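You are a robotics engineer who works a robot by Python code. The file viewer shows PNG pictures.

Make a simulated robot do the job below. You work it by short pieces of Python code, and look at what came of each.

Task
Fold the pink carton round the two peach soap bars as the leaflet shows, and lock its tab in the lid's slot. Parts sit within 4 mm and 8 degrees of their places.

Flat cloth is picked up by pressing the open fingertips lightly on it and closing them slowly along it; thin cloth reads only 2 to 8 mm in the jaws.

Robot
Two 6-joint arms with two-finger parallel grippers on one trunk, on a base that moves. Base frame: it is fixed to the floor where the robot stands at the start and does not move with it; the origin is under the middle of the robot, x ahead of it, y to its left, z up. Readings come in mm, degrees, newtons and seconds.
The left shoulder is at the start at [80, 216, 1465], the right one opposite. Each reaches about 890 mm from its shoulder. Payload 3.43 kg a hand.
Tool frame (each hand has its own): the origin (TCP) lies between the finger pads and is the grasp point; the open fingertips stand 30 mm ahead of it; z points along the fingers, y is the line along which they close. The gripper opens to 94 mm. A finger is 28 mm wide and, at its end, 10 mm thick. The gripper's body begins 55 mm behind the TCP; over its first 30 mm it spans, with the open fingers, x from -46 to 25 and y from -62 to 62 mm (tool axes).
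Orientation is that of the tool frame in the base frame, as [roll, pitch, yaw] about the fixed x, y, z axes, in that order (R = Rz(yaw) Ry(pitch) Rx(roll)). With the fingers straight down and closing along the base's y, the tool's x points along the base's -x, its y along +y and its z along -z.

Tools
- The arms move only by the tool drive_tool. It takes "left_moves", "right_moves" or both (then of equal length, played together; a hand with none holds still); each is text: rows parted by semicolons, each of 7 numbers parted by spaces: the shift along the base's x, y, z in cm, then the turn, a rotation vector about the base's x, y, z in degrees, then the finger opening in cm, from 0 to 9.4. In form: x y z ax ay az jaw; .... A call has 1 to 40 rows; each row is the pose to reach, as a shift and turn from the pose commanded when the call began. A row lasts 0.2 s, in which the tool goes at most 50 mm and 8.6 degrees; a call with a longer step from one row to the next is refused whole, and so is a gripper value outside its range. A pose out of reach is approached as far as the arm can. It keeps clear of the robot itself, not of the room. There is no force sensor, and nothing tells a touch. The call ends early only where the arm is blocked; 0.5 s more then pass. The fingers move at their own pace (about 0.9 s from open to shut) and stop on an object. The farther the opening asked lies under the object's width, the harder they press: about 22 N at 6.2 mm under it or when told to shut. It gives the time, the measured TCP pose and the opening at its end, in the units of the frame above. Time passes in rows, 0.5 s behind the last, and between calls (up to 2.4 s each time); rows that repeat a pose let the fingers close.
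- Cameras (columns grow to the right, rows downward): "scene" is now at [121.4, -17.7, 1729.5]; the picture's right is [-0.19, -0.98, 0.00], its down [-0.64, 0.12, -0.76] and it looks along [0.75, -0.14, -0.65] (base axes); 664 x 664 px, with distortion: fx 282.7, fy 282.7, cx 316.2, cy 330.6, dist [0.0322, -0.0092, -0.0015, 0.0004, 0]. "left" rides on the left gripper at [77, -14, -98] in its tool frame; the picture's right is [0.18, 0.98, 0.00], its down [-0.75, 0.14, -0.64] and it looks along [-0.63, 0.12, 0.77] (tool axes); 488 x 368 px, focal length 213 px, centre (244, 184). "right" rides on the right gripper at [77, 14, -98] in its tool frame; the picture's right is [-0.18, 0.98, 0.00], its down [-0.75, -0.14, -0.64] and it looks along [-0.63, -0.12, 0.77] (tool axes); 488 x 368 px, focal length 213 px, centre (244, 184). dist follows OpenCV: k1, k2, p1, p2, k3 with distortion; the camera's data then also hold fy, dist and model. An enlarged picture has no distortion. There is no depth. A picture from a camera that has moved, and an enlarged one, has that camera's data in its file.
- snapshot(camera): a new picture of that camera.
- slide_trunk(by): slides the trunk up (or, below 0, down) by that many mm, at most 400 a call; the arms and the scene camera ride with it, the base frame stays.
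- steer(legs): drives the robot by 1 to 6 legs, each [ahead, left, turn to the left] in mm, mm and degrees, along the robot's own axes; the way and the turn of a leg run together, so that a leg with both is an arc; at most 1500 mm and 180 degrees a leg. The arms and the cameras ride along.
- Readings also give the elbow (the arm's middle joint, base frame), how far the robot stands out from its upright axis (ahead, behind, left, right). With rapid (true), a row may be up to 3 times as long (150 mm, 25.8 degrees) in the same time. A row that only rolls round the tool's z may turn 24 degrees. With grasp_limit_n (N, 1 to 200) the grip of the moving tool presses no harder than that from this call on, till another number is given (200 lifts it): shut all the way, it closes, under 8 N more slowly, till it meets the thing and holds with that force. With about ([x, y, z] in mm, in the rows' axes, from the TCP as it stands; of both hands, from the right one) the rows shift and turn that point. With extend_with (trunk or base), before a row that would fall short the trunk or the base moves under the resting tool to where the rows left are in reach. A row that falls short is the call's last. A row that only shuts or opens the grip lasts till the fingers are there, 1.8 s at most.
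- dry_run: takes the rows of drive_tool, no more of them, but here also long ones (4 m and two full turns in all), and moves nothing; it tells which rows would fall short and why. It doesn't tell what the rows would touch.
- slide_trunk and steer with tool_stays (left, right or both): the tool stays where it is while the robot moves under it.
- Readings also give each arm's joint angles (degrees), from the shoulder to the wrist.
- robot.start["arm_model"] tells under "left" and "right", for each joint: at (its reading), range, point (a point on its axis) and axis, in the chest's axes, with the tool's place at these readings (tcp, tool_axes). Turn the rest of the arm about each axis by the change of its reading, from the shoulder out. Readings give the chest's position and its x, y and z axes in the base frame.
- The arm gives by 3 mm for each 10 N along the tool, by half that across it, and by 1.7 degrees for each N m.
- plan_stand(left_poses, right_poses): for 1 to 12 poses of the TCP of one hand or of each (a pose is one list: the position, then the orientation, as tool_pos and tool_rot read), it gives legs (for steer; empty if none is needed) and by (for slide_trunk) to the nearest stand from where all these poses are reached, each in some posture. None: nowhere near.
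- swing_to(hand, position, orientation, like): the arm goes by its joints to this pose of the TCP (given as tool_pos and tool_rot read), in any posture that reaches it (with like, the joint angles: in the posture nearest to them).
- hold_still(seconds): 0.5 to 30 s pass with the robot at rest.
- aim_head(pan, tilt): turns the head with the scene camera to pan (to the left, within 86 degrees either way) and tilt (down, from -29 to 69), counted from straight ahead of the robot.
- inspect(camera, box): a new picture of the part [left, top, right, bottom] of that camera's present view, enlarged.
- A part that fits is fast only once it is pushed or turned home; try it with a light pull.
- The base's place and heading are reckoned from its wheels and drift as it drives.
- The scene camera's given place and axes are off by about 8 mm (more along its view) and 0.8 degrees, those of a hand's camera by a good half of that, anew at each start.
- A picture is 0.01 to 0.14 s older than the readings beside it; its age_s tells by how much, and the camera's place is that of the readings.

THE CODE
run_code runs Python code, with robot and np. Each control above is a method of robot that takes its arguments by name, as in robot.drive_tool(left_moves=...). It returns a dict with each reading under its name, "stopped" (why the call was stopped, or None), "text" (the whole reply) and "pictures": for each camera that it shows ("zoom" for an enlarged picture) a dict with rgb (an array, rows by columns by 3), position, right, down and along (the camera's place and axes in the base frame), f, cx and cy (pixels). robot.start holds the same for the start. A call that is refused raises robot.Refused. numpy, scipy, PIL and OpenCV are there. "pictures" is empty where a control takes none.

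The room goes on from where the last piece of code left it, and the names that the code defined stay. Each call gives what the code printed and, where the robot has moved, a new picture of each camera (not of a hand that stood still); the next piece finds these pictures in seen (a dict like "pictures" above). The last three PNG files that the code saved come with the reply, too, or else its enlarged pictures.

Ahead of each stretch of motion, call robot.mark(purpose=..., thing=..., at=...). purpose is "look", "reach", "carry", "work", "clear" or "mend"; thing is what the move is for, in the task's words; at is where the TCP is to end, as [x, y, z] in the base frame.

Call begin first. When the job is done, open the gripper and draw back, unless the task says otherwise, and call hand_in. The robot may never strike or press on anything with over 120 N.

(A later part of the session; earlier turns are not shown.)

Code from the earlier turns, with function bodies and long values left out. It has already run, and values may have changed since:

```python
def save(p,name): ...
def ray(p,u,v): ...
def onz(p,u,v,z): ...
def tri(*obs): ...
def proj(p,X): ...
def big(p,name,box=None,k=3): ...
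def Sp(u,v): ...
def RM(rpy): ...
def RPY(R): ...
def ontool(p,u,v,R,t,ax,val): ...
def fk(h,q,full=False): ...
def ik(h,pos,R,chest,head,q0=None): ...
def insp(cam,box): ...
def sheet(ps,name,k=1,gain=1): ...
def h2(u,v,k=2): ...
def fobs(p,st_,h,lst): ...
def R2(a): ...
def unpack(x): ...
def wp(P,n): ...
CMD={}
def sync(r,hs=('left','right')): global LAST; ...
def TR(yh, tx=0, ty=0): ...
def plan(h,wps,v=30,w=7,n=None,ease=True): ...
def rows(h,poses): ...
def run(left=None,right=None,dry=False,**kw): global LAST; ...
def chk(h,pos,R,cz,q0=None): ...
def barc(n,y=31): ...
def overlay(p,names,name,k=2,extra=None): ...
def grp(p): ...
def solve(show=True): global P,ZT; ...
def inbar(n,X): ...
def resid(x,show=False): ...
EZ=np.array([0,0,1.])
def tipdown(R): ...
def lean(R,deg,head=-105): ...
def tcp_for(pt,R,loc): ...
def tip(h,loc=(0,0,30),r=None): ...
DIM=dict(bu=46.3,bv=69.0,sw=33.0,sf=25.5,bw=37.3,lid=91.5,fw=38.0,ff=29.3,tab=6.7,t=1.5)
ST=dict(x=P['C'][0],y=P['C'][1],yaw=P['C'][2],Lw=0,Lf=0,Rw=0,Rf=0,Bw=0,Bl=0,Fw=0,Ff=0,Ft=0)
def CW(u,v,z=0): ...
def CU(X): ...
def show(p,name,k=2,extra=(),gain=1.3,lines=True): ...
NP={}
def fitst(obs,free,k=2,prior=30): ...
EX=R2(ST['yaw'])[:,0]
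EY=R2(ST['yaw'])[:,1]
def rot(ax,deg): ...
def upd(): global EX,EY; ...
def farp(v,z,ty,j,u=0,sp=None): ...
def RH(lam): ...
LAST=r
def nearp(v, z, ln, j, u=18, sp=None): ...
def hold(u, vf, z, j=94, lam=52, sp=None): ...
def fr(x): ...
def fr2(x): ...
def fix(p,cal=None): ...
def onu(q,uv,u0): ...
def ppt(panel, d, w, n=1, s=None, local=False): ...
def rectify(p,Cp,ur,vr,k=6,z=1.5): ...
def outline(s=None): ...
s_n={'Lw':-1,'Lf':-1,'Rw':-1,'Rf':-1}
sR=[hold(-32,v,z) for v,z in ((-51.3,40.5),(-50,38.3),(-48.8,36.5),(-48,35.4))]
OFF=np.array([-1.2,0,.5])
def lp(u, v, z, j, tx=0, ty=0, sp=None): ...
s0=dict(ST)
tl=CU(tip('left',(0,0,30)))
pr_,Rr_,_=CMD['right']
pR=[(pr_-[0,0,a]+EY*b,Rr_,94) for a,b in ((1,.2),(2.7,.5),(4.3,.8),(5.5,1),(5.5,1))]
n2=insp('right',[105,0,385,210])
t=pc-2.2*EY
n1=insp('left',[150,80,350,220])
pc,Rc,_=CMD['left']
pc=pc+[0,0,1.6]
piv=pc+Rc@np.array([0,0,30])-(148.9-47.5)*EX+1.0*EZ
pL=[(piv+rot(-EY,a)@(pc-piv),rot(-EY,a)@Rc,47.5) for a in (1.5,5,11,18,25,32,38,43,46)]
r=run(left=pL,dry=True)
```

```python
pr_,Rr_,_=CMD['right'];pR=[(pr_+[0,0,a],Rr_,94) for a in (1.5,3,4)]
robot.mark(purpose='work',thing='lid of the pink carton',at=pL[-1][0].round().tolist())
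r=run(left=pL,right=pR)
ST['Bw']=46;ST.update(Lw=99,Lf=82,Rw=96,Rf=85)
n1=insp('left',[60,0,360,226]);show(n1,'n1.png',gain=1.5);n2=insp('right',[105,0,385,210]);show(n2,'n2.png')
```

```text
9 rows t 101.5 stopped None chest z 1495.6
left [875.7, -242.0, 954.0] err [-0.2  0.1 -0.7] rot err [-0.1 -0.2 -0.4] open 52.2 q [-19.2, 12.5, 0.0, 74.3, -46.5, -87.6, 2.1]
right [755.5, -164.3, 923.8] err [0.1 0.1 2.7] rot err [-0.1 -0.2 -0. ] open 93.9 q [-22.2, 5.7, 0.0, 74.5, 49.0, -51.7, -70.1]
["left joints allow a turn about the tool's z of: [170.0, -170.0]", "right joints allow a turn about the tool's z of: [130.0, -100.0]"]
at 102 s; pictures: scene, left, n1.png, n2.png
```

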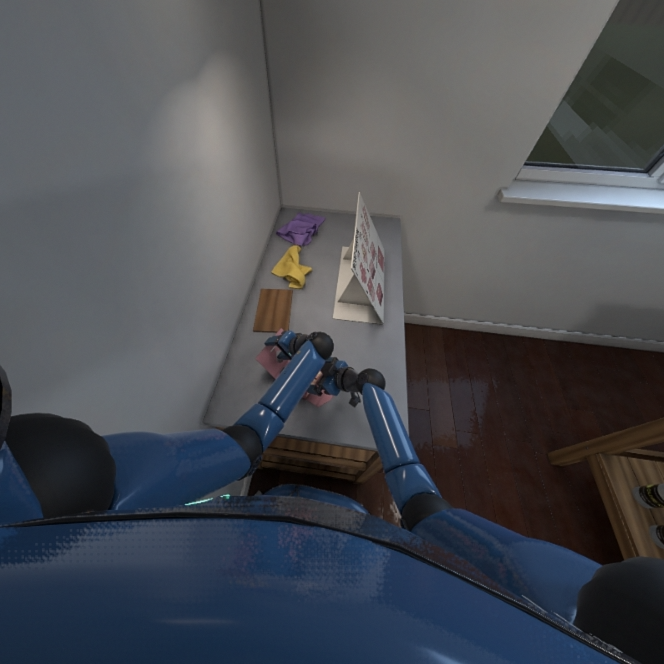

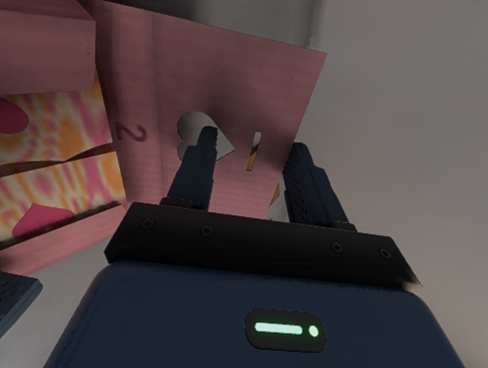

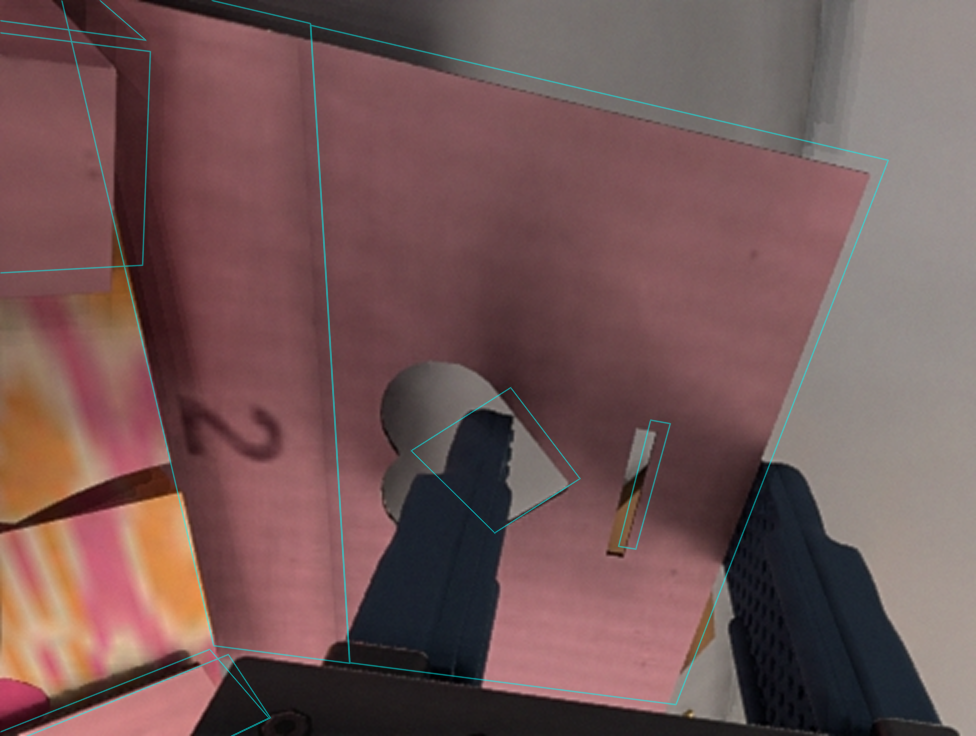

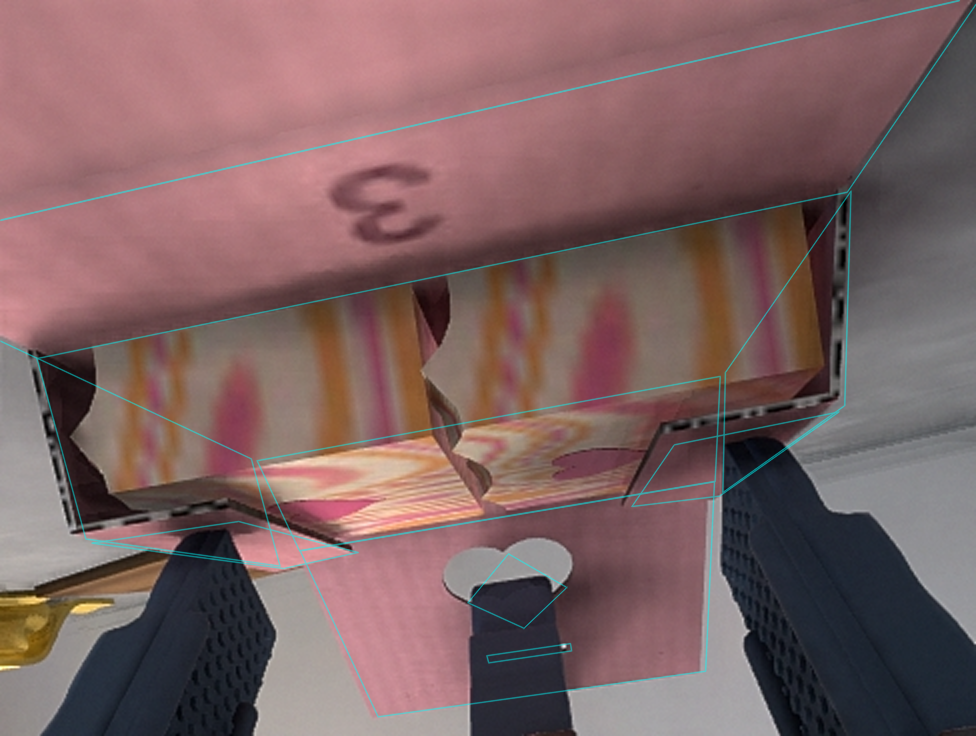

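```python
ST['x']-=2.5*EX[0]+1.2*EY[0];ST['y']-=2.5*EX[1]+1.2*EY[1];ST['yaw']=-31.7;upd()
OFF=np.array([-.6,.3,.3])
pc,Rc,_=CMD['left']
pL=[(pc,Rc,60)]+plan('left',[(pc-Rc[:,2]*4,Rc,60,4),lp(140,4,76,40,tx=-30),lp(178,10,56,4,tx=-8),lp(190,14,30,2,tx=4),lp(190,15,16,2,tx=5,sp=12)],v=22,w=7.5)
r=run(left=pL,dry=True)
if 'every row' in r['text']:
    robot.mark(purpose='reach',thing='lid of the pink carton',at=pL[-1][0].round().tolist())
    r=run(left=pL)
    ST['Bw']=13;print(CU(tip('left',(0,0,30))))
    n1=insp('left',[40,0,340,226]);show(n1,'n1.png',gain=1.5);n3=insp('scene',[245,330,346,425]);show(n3,'n3.png')
```

```text
11 rows: every row is in reach
11 rows t 105.0 stopped None chest z 1495.6
left [962.6, -277.5, 905.5] err [-1.4  0.5 -1.6] rot err [-0.2  0.  -0.3] open 2.3 q [12.9, 23.1, 0.0, 61.5, 4.3, -87.2, -33.0]
["left joints allow a turn about the tool's z of: [140.0, -200.0]"]
[189.2  14.7  14.1]
at 105 s; pictures: scene, left, n1.png, n3.png
```

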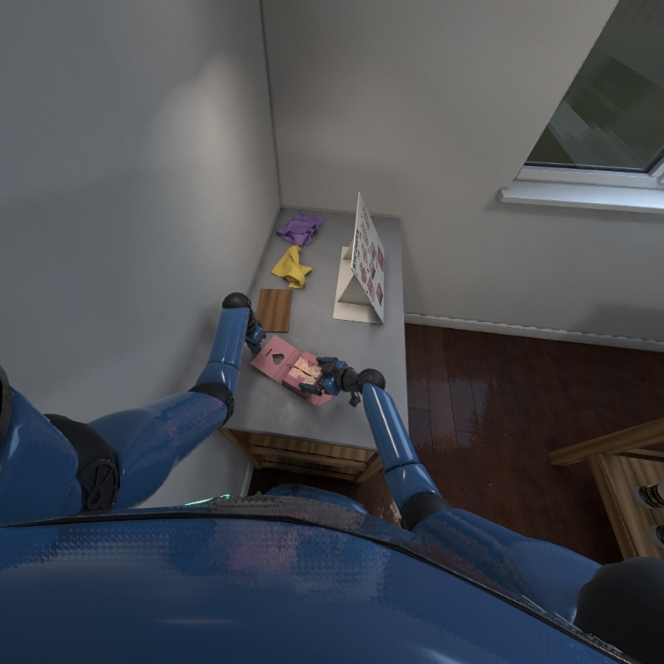

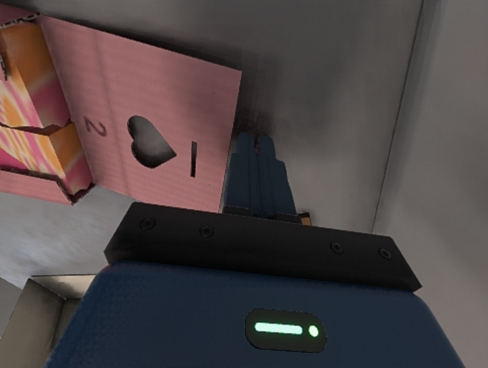

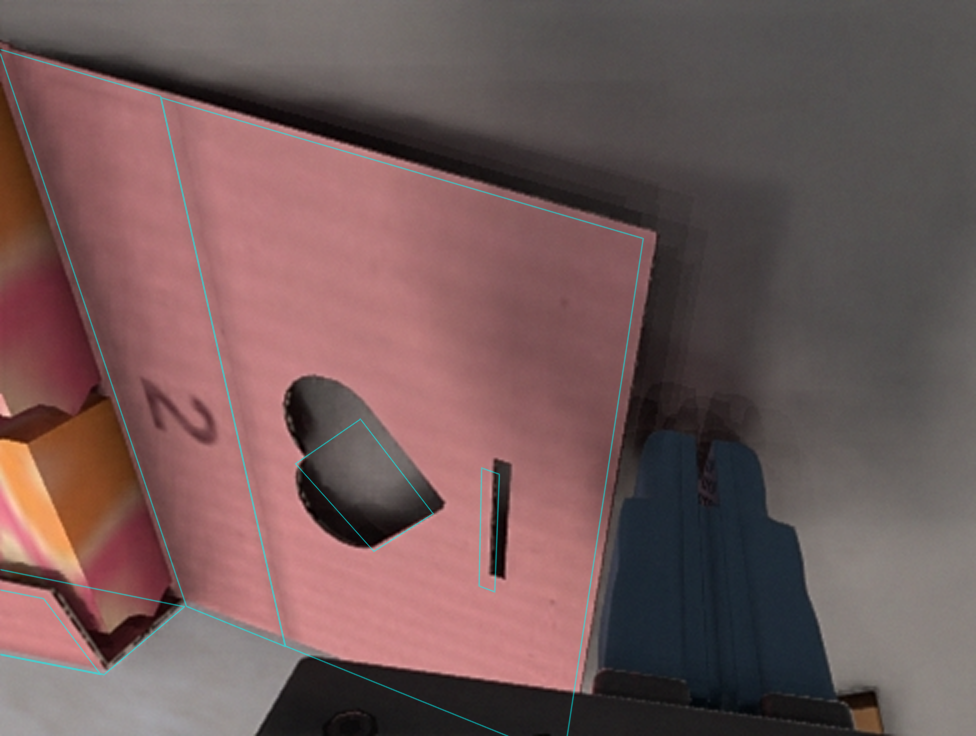

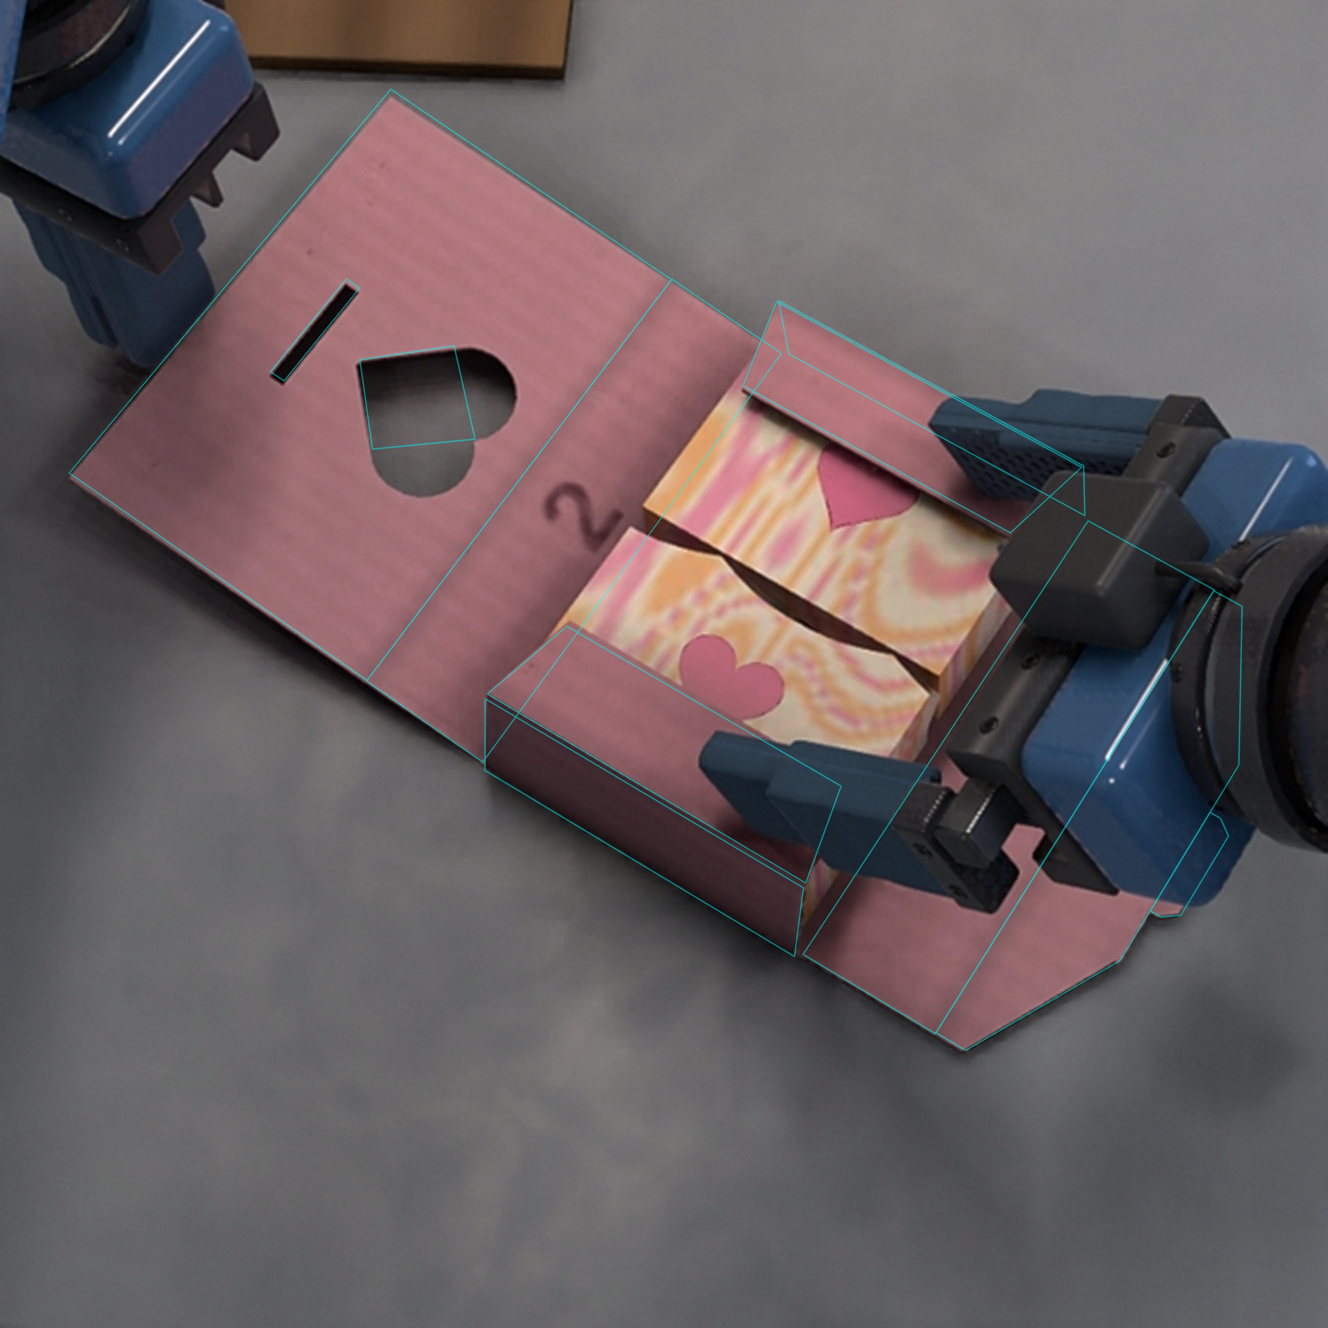

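```python
fitst([(n3,{'lidR':(389,94),'lidL':(69,476),'f2L':(965,1049),'f3L':(1119,960),'lidhL':(367,679)}),(n1,{'lidL':(656,234),'slotfL':(512,464),'slotfR':(505,579)})],['x','y','yaw','Bw']);upd()
def lidpose(tw,t2,d,ln,v,j=2,push=0):
    a1,a2=np.radians(tw),np.radians(tw+t2);Hh=np.array([47.5+35.6*np.cos(a1),.5+35.6*np.sin(a1)])
    e=np.array([np.cos(a2),np.sin(a2)]);no=np.array([np.sin(a2),-np.cos(a2)])
    l=np.radians(ln);up=np.array([np.sin(l),np.cos(l)]);yy=np.array([np.cos(l),-np.sin(l)])
    if tw+t2<=90-ln: T=Hh+92.3*e+no+yy*(j/2+10-push)-up*(92.3-d)
    else:
        c=Hh+d*e+no*6;T=c+yy*(j/2+5)-up*5
        c2=T-up*-5+yy*(j/2+5);g=(c2-Hh)@no-6
        if g<0: T=T-g*no
    return lp(T[0],v,T[1],j,tx=ln)
steps=[(12,0,78,5,15,2,0),(13.5,1,79,6,15,2,1),(16,2.5,80,7,16,2,1.2),(20,5,80,9,18,2,1),(25,9,80,11,20,2,1),(31,14,79,13,23),(37,19,79,15,26),(44,23,79,16,29),(52,27,80,17,32),(61,29,80,18,35),(70,31,80,19,38),(79,32,79,20,40),(88,33,78,21,41),(91,39,75,22,41),(91,47,71,22,41),(91,54,66,22,41),(91,58,63,22,41)]
OFF=np.array([-1.2,.4,0.2])
pL=[lidpose(*s_) for s_ in steps]
print([np.round(CU(p+R@[0,0,30])[[0,2]]).tolist() for p,R,j in pL])
r=run(left=pL,dry=True)
if 'every row' in r['text']:
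    robot.mark(purpose='work',thing='lid of the pink carton',at=pL[-1][0].round().tolist())
    r=run(left=pL)
    ST.update(Bw=91,Bl=58);s_n.update(Bw=-1,Bl=-1);print(CU(tip('left',(0,0,30))))
    n1=insp('left',[0,0,340,226]);show(n1,'n1.png',gain=1.5);n2=insp('right',[95,0,415,240]);show(n2,'n2.png')
```

```text
{'x': 791.8, 'y': -189.7, 'yaw': -31.8, 'Lw': 99, 'Lf': 82, 'Rw': 96, 'Rf': 85, 'Bw': 10.4, 'Bl': 0, 'Fw': 0, 'Ff': 0, 'Ft': 0} res [ 0.   0.8 -0.   0.7 -0.2 -0.1 -0.1 -0.3 -0.4  0.3  0.   0.2 -0.2  0.5 -0.   0.8]
[[184.0, 11.0], [182.0, 16.0], [179.0, 25.0], [174.0, 37.0], [166.0, 52.0], [153.0, 68.0], [137.0, 82.0], [118.0, 94.0], [96.0, 99.0], [76.0, 105.0], [56.0, 107.0], [37.0, 104.0], [19.0, 99.0], [8.0, 90.0], [3.0, 81.0], [1.0, 72.0], [1.0, 67.0]]
17 rows: every row is in reach
17 rows t 108.7 stopped None chest z 1495.6
left [823.3, -160.0, 956.7] err [-0.6  1.   0.8] rot err [0.1 0.1 0.1] open 2.4 q [0.5, 8.7, 0.0, 88.4, 21.4, -103.9, -16.1]
["left joints allow a turn about the tool's z of: [150.0, -180.0]"]
[-0.2 41.8 67.4]
at 109 s; pictures: scene, left, n1.png, n2.png
```

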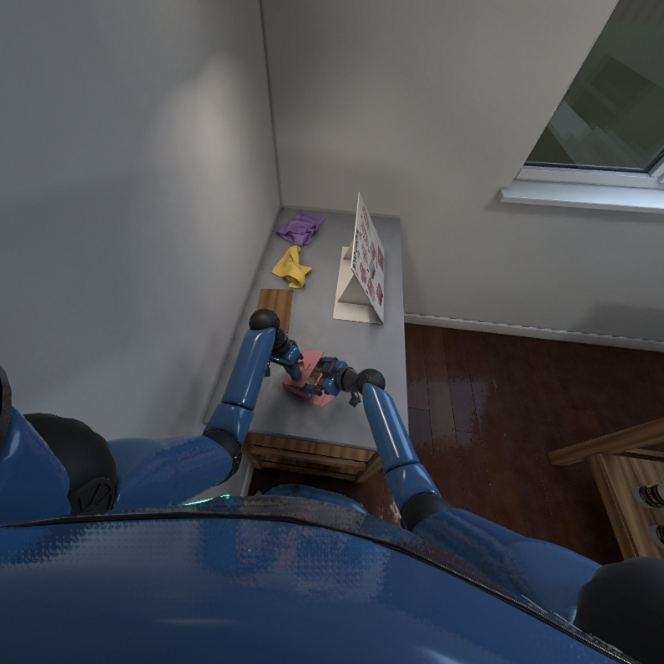

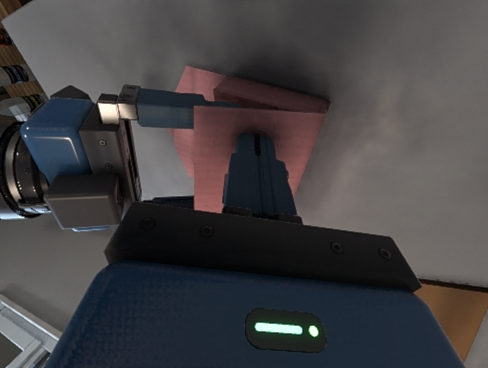

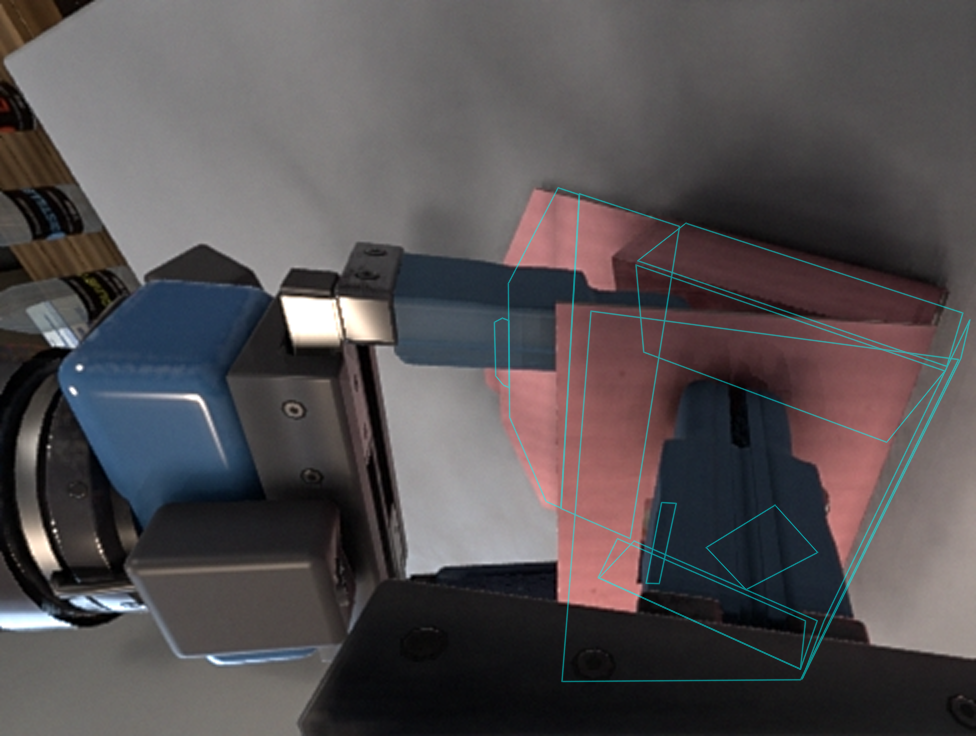

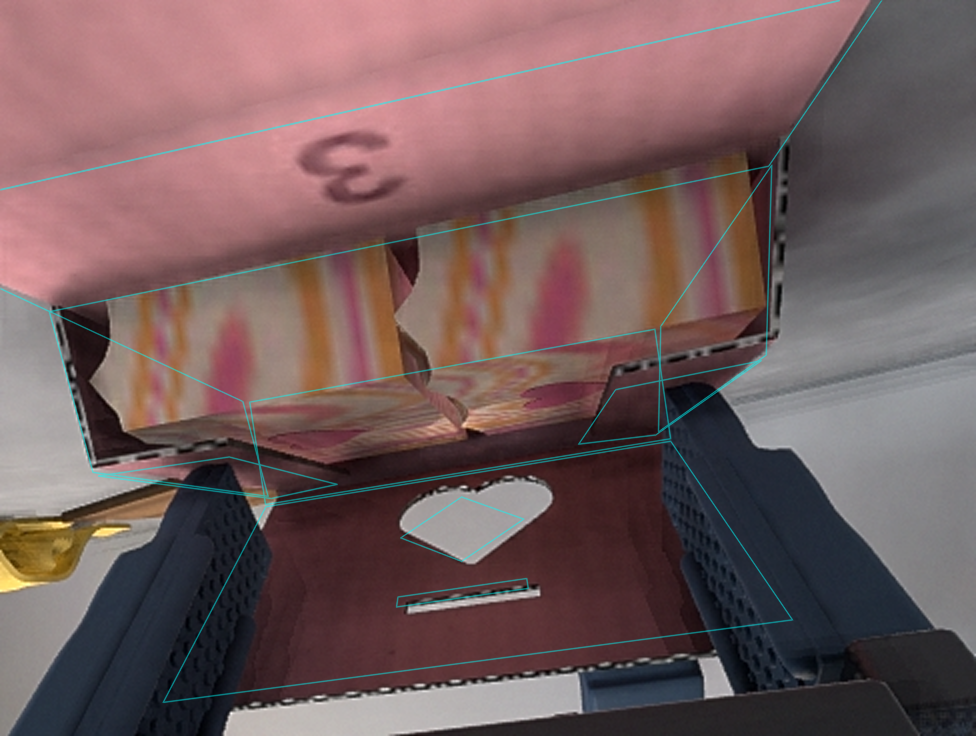

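```python
n3=insp('scene',[262,338,346,420])
ST['Bl']=56
fitst([(n1,{'f2L':(534,190),('Bl',92.3,68.5,-1):(556,303),('Bl',0,68.5,-1):(936,324),('Bw',0,68.7,-1):(948,290),('Lw',33.3,-45.8,-1):(613,256)}),(n2,{('Lw',0,-45.8,-1):(790,137),('Rw',0,-45.8,-1):(53,306),('Lw',33.3,-45.8,-1):(778,340),('Rw',33.3,-45.8,-1):(92,470),('Lf',25.1,-39.8,-1):(615,376),('Rf',25.1,-39.8,-1):(226,446),'slotfL':(540,596),'slotfR':(408,614)})],['x','y','yaw','Bw','Bl','Lw','Lf','Rw','Rf']);upd()
print(CU(tip('left',(0,0,30))),CU(tip('right',(14,-47,30))),CU(tip('right',(14,47,30))))
show(n3,'n3.png');show(n2,'n2.png')
```

```text
{'x': 789.7, 'y': -184.6, 'yaw': -28.0, 'Lw': 101.4, 'Lf': 81.5, 'Rw': 95.5, 'Rf': 89.8, 'Bw': 90.6, 'Bl': 54.8, 'Fw': 0, 'Ff': 0, 'Ft': 0} res [ 0.6 -0.2  0.3  0.1 -0.2  0.2  0.4 -0.3 -0.5 -0.1  0.6 -0.5 -0.5  1.1 -0.2  0.2  0.2  0.4  0.1 -0.  -0.1  0.  -0.   0.1 -0.4  0. ]
[ 6.8 38.2 67.4] [-27.7 -46.   32.7] [-22.   47.8  32.7]
at 109 s; pictures: n3.png, n2.png
```

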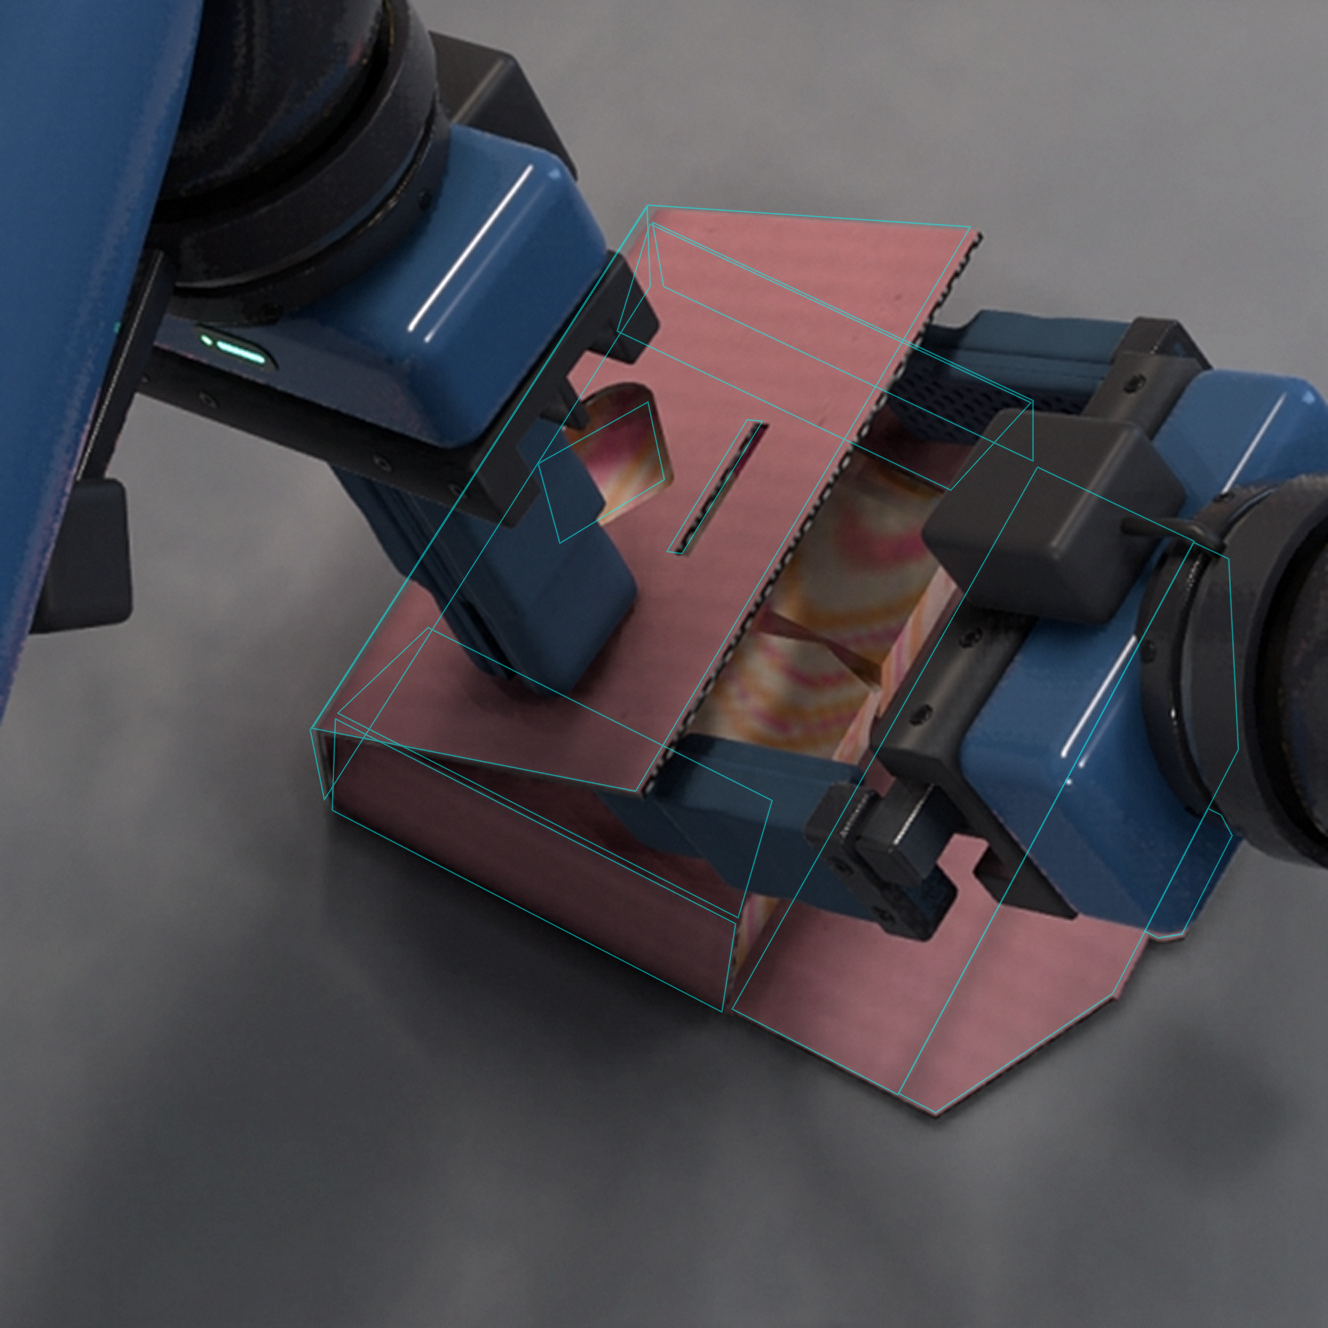

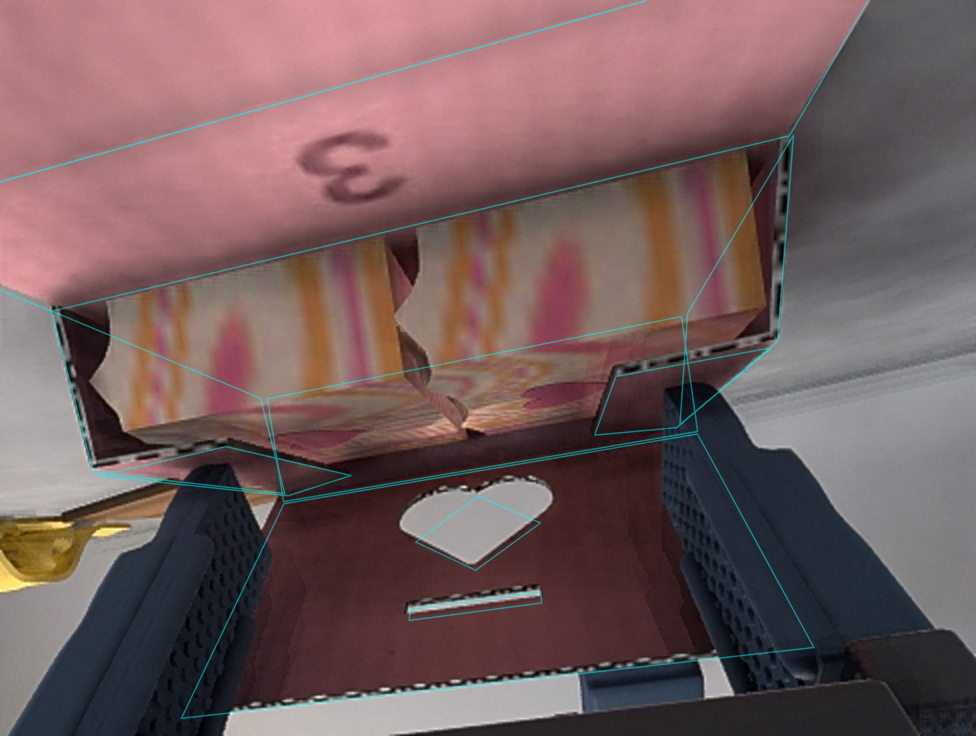

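```python
OFF=np.array([-.8,.8,1.5])
pL=[lidpose(90.6,t2,d,ln,v) for t2,d,ln,v in ((55.5,56,22,38.2),(57.5,53.5,21,38.2),(60.5,50.5,20,38.5),(63.5,47.5,19,38.5),(66,45.5,18,38.5),(67.5,44.5,17,38.5))]
pr_,Rr_,_=CMD['right'];ex0=R2(-30)[:,0]
pR=[(pr_-ex0*a+[0,0,b],Rr_,94) for a,b in ((3,0),(9,0),(17,0),(27,1),(38,4),(46,8))]
robot.mark(purpose='clear',thing='both side flaps of the pink carton',at=pR[-1][0].round().tolist())
print([np.round(CU(p+R@[0,0,30])[[0,2]]).tolist() for p,R,j in pL])
r=run(left=pL,right=pR)
ST.update(Bl=67.5,Lw=96,Lf=76,Rw=93,Rf=79)
n2=insp('right',[115,30,395,240]);show(n2,'n2.png');n3=insp('scene',[262,338,346,420]);show(n3,'n3.png')
```

```text
[[9.0, 64.0], [10.0, 61.0], [11.0, 58.0], [12.0, 54.0], [13.0, 52.0], [13.0, 50.0]]
6 rows t 110.3 stopped None chest z 1495.6
left [825.2, -160.3, 941.0] err [-2.1  1.1  0.6] rot err [-0.1  0.3 -0.2] open 2.5 q [-1.2, 7.2, 0.0, 88.6, 16.8, -99.7, -12.6]
right [714.6, -141.3, 930.0] err [-1.   0.1  0.9] rot err [-0.1 -0.2 -0. ] open 93.9 q [-16.5, 0.7, 0.0, 81.9, 49.3, -57.5, -72.4]
["left joints allow a turn about the tool's z of: [160.0, -180.0]", "right joints allow a turn about the tool's z of: [240.0, -100.0]"]
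at 110 s; pictures: scene, right, left, n2.png, n3.png
```

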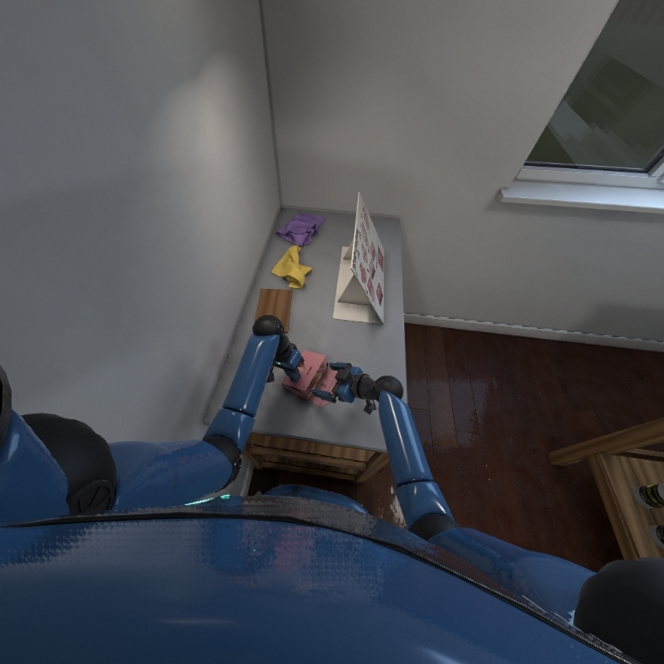

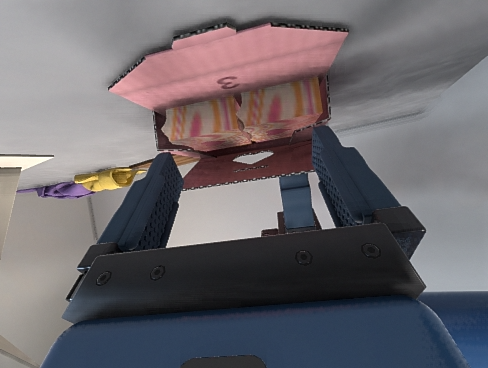

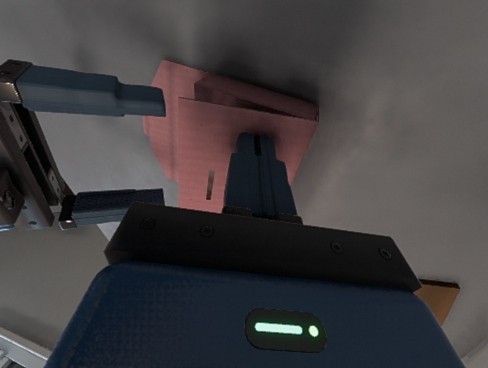

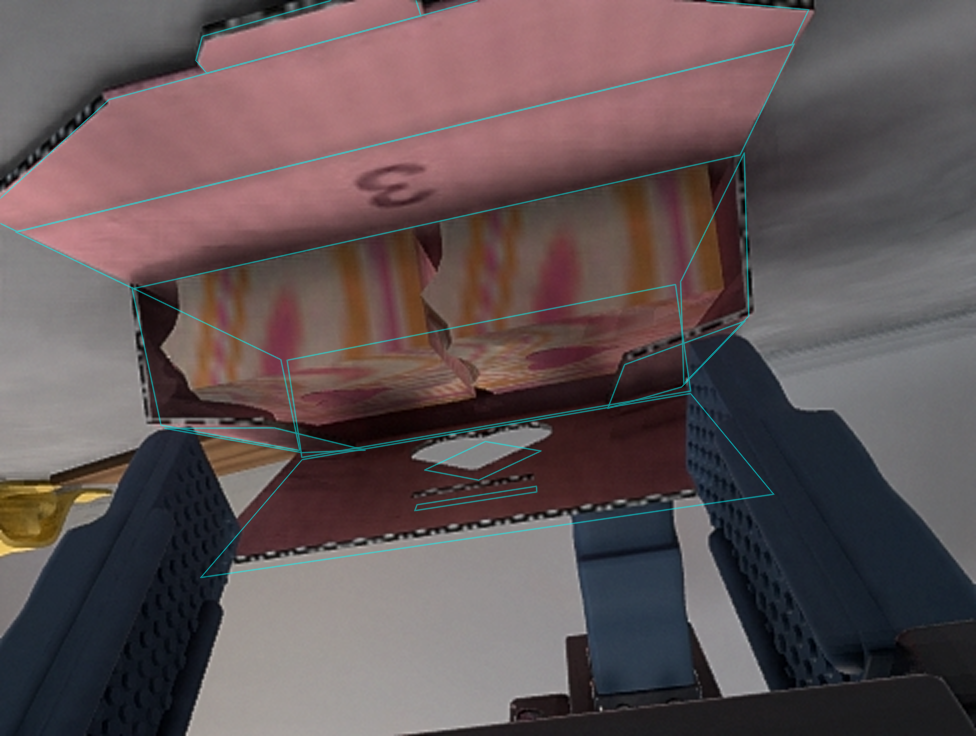

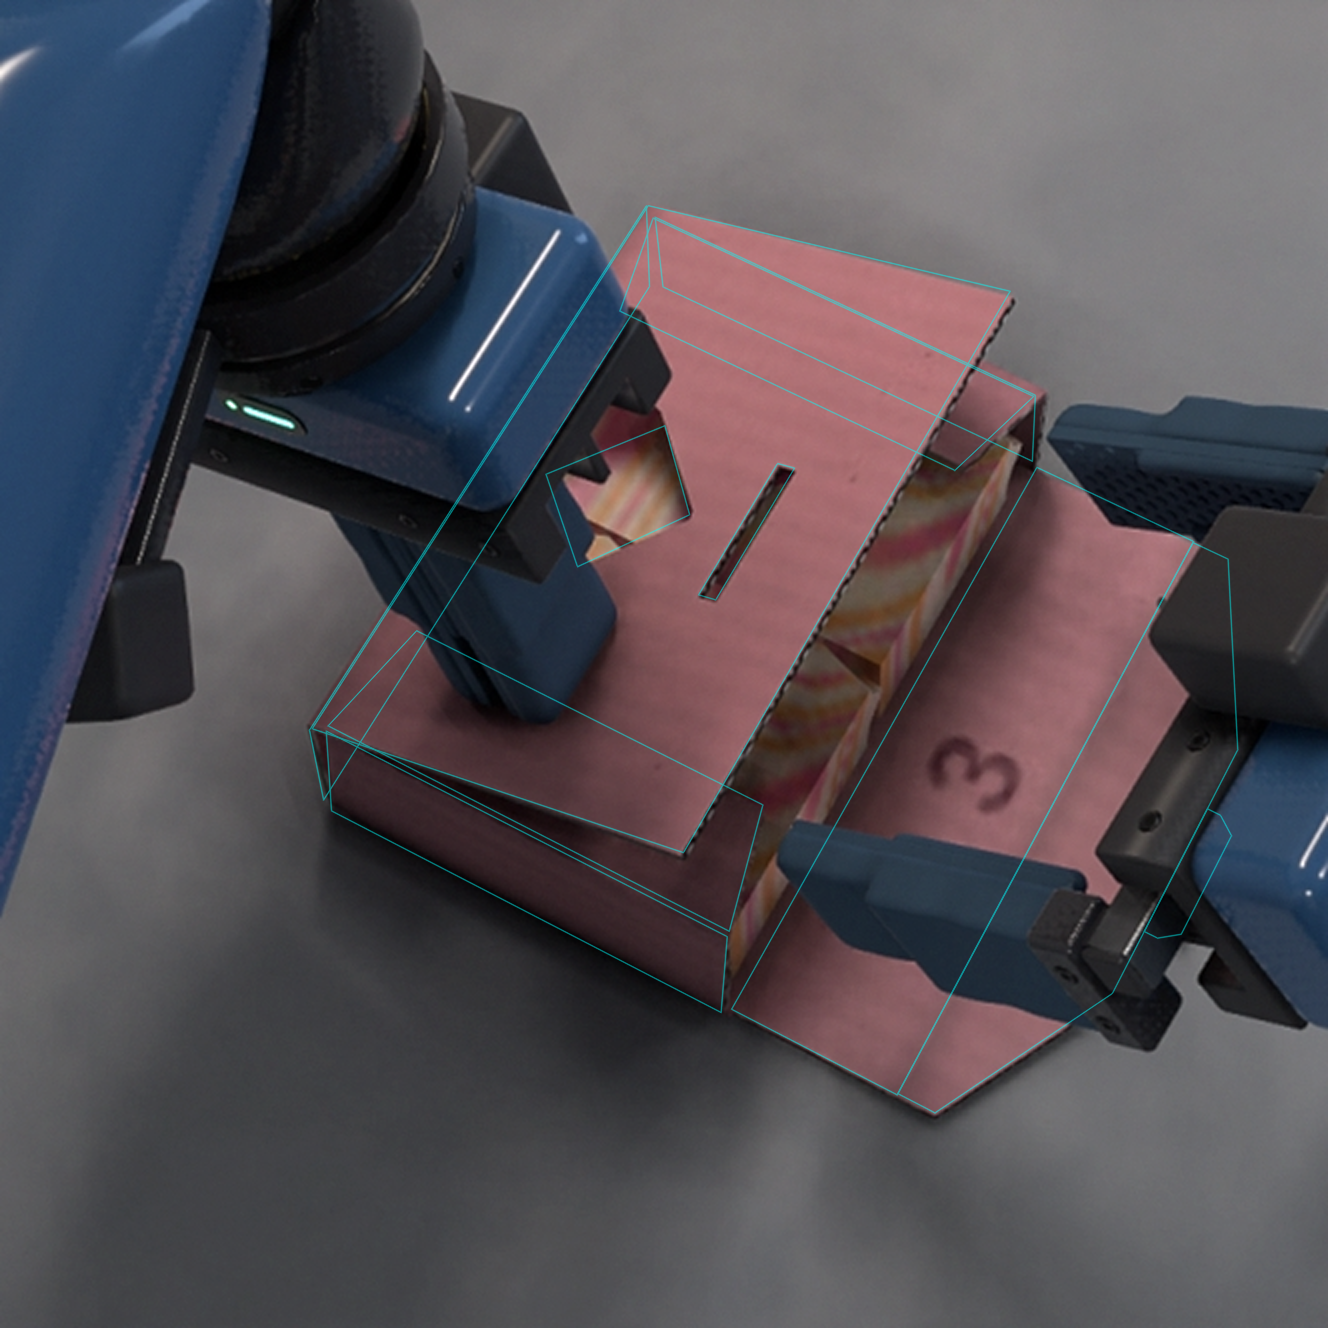

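```python
np.set_printoptions(precision=2,suppress=True)
ps=insp('scene',[250,326,358,434]);show(ps,'a.png',gain=1.2)
pr=insp('right',[0,0,488,368]);show(pr,'b.png',gain=1.3)
pl=insp('left',[0,0,488,368]);show(pl,'c.png',gain=1.3)
print(NP)
print(ps['rgb'].shape,pr['rgb'].shape)
```

```text
{'lidL': ('Bl', 92.3, 68.5), 'lidhL': ('Bl', 0, 68.5), 'bFL': ('base', 46.1, 69), 'bNL': ('base', -46.4, 69), 'fhL': ('Ff', 0, 68.4), 'f2L': ('Ff', 8.3, 68.4), 'f3L': ('Ff', 28.6, 29.8), 'tabL': ('Ft', 0.5, 15), 'tab2L': ('Ft', 6.8, 12), 'sfarL': ('Lf', 25.1, 39.8), 'snearL': ('Lf', 25.1, -39.8), 'shfarL': ('Lf', 0, 45.8), 'shnearL': ('Lf', 0, -45.8), 'slotfL': ('Bl', 68.7, 16.4), 'slotnL': ('Bl', 64.5, 16.4), 'lidR': ('Bl', 92.3, -68.5), 'lidhR': ('Bl', 0, -68.5), 'bFR': ('base', 46.1, -69), 'bNR': ('base', -46.4, -69), 'fhR': ('Ff', 0, -68.4), 'f2R': ('Ff', 8.3, -68.4), 'f3R': ('Ff', 28.6, -29.8), 'tabR': ('Ft', 0.5, -15), 'tab2R': ('Ft', 6.8, -12), 'sfarR': ('Rf', 25.1, 39.8), 'snearR': ('Rf', 25.1, -39.8), 'shfarR': ('Rf', 0, 45.8), 'shnearR': ('Rf', 0, -45.8), 'slotfR': ('Bl', 68.7, -16.4), 'slotnR': ('Bl', 64.5, -16.4)}
(664, 664, 3) (368, 488, 3)
at 110 s; pictures: a.png, b.png, c.png
```

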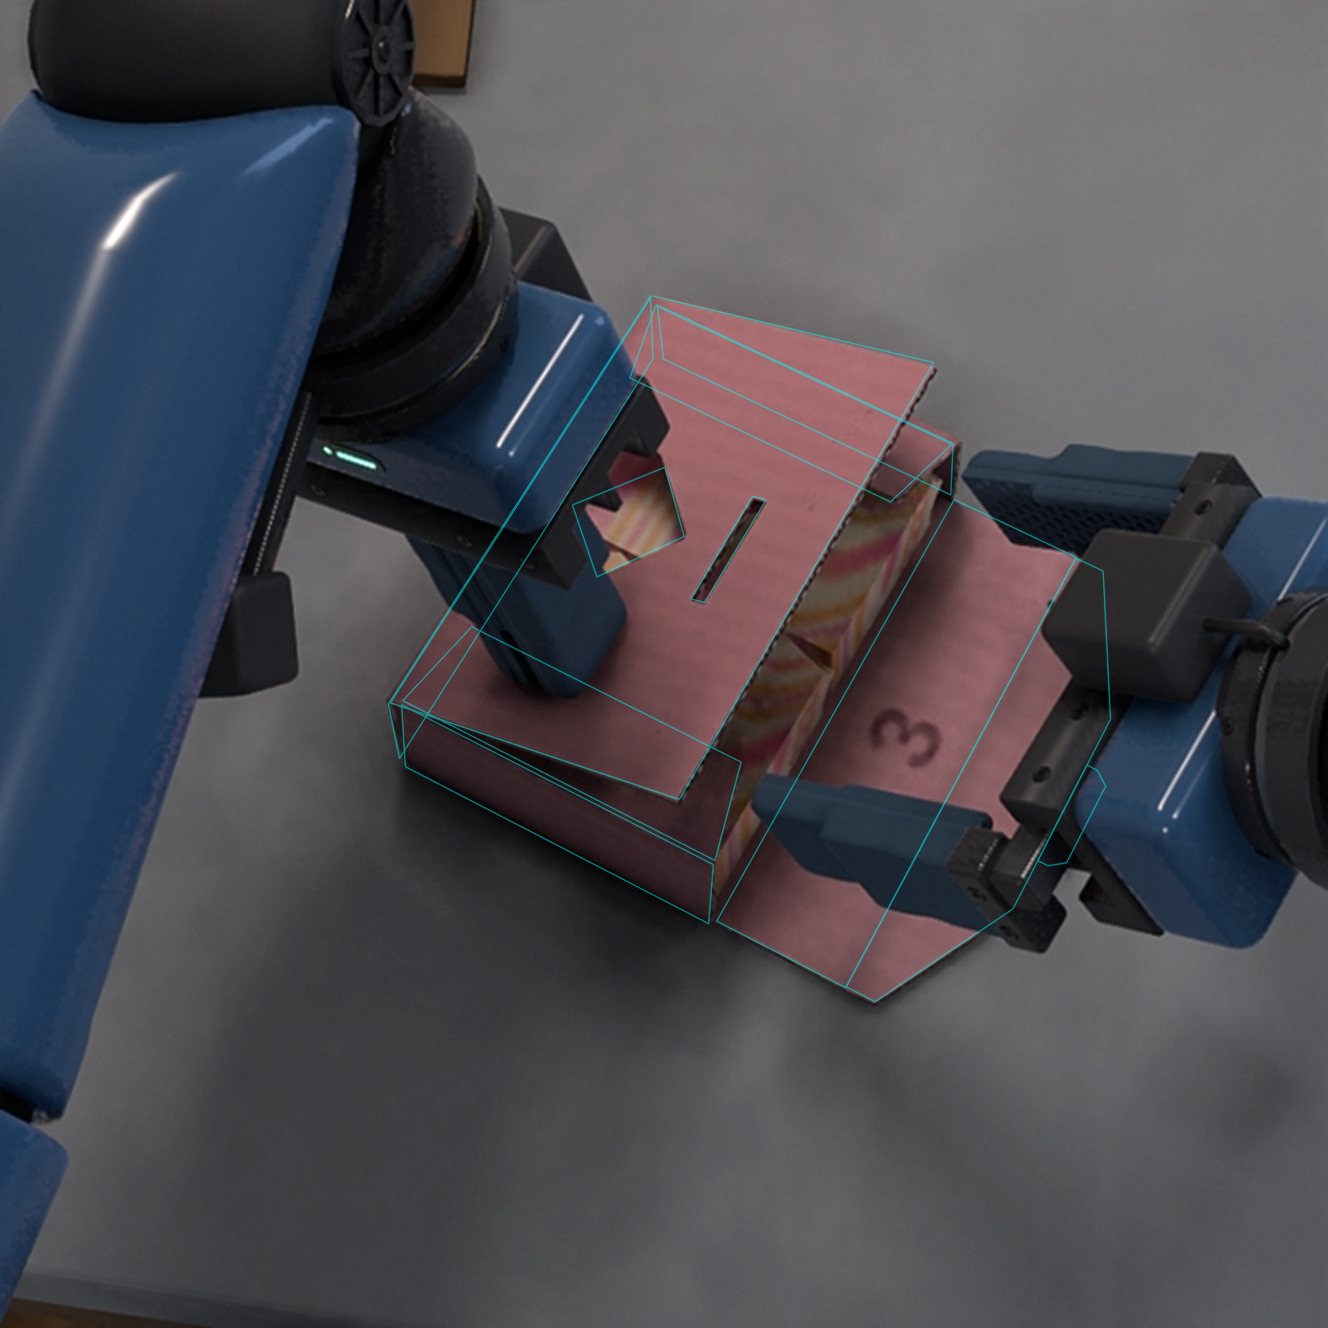

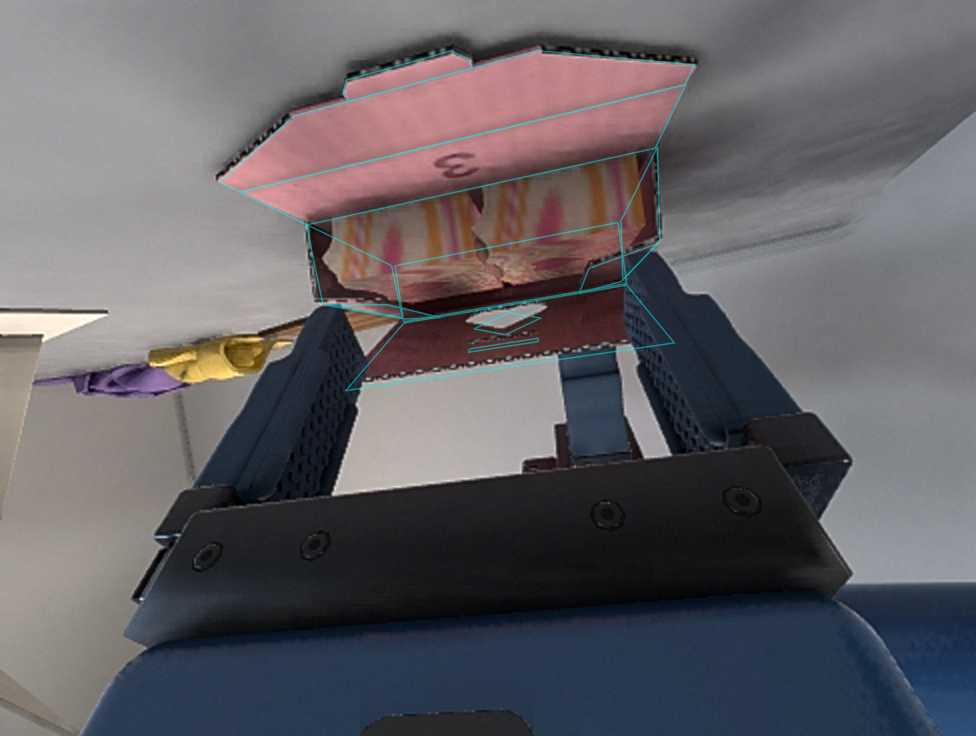

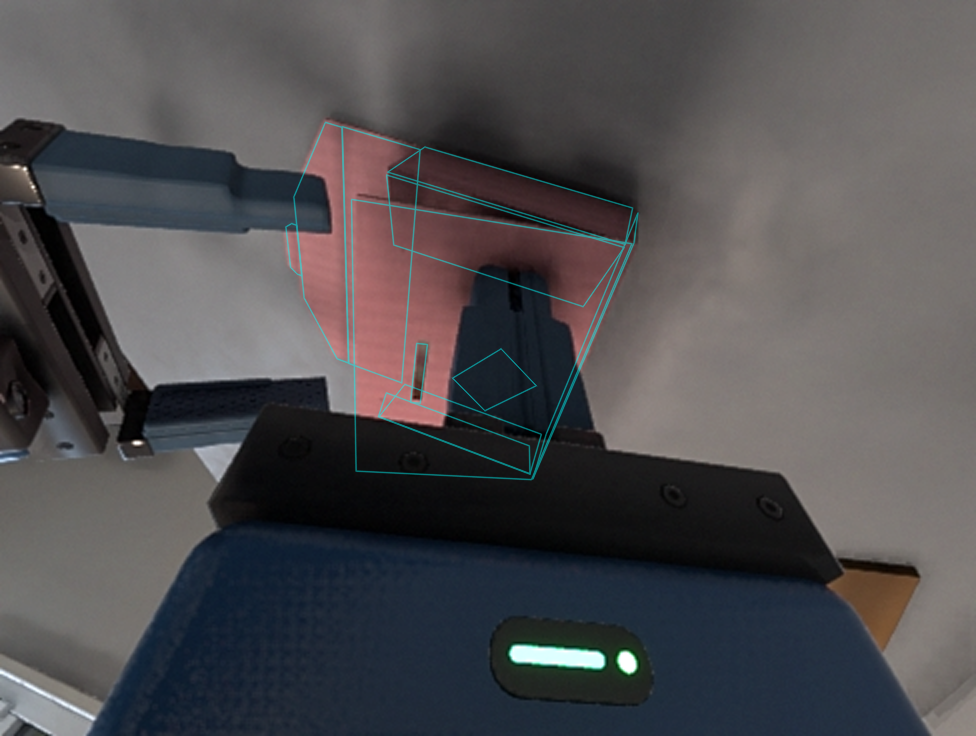

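```python
def tipc(w): return CU(w[0]+w[1]@np.array([0,0,30]))
print('cmd',tipc(CMD['left']),'read',CU(tip('left')))
for t2,d,ln in [(67.5,36,17),(67.5,38,17),(67.5,40,17),(75,38,16),(82,38,15),(89.5,38,15),(89.5,42,15)]:
    print(t2,d,ln,tipc(lidpose(90.6,t2,d,ln,38.5)))
print(LAST['text'])
pz=insp('right',[135,95,355,215]);show(pz,'a.png',gain=1.8)
```

```text
cmd [13.43 38.17 50.23] read [11.02 38.07 50.83]
67.5 36 17 [21.32 38.17 47.06]
67.5 38 17 [19.47 38.17 47.8 ]
67.5 40 17 [17.61 38.17 48.55]
75 38 16 [17.37 38.17 43.72]
82 38 15 [16.   38.17 40.63]
89.5 38 15 [14.7  38.17 37.28]
89.5 42 15 [10.7  38.17 37.27]
time_s: 110.3
left_tool_pos: [825.2, -160.3, 941.0]
left_tool_rot: [-162.8, 0.2, 61.8]
left_opening: 2.5
left_joint angles: [-1.2, 7.2, 0.0, 88.6, 16.8, -99.7, -12.6]
left_elbow: [957.2, 123.8, 1140.6]
right_tool_pos: [714.6, -141.3, 930.0]
right_tool_rot: [180.0, 52.2, 148.6]
right_opening: 93.9
right_joint angles: [-16.5, 0.7, 0.0, 81.9, 49.3, -57.5, -72.4]
right_elbow: [552.7, 252.7, 1133.8]
left joints allow a turn about the tool's z of: [160.0, -180.0]
right joints allow a turn about the tool's z of: [240.0, -100.0]
trunk travel left (down, up): [-828.0, 12.0]
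robot x, y, heading: [775.3, 326.8, -102.6]
stands out: [535.0, 336.0, 363.0, 368.0]
chest position: [777.9, 326.2, 1495.6]
chest axes: [[-0.2107, -0.9776, 0.0002], [0.9776, -0.2107, 0.0003], [-0.0003, 0.0002, 1.0]]
head pan, tilt: [11.9, 56.0]
at 110 s; pictures: a.png
```

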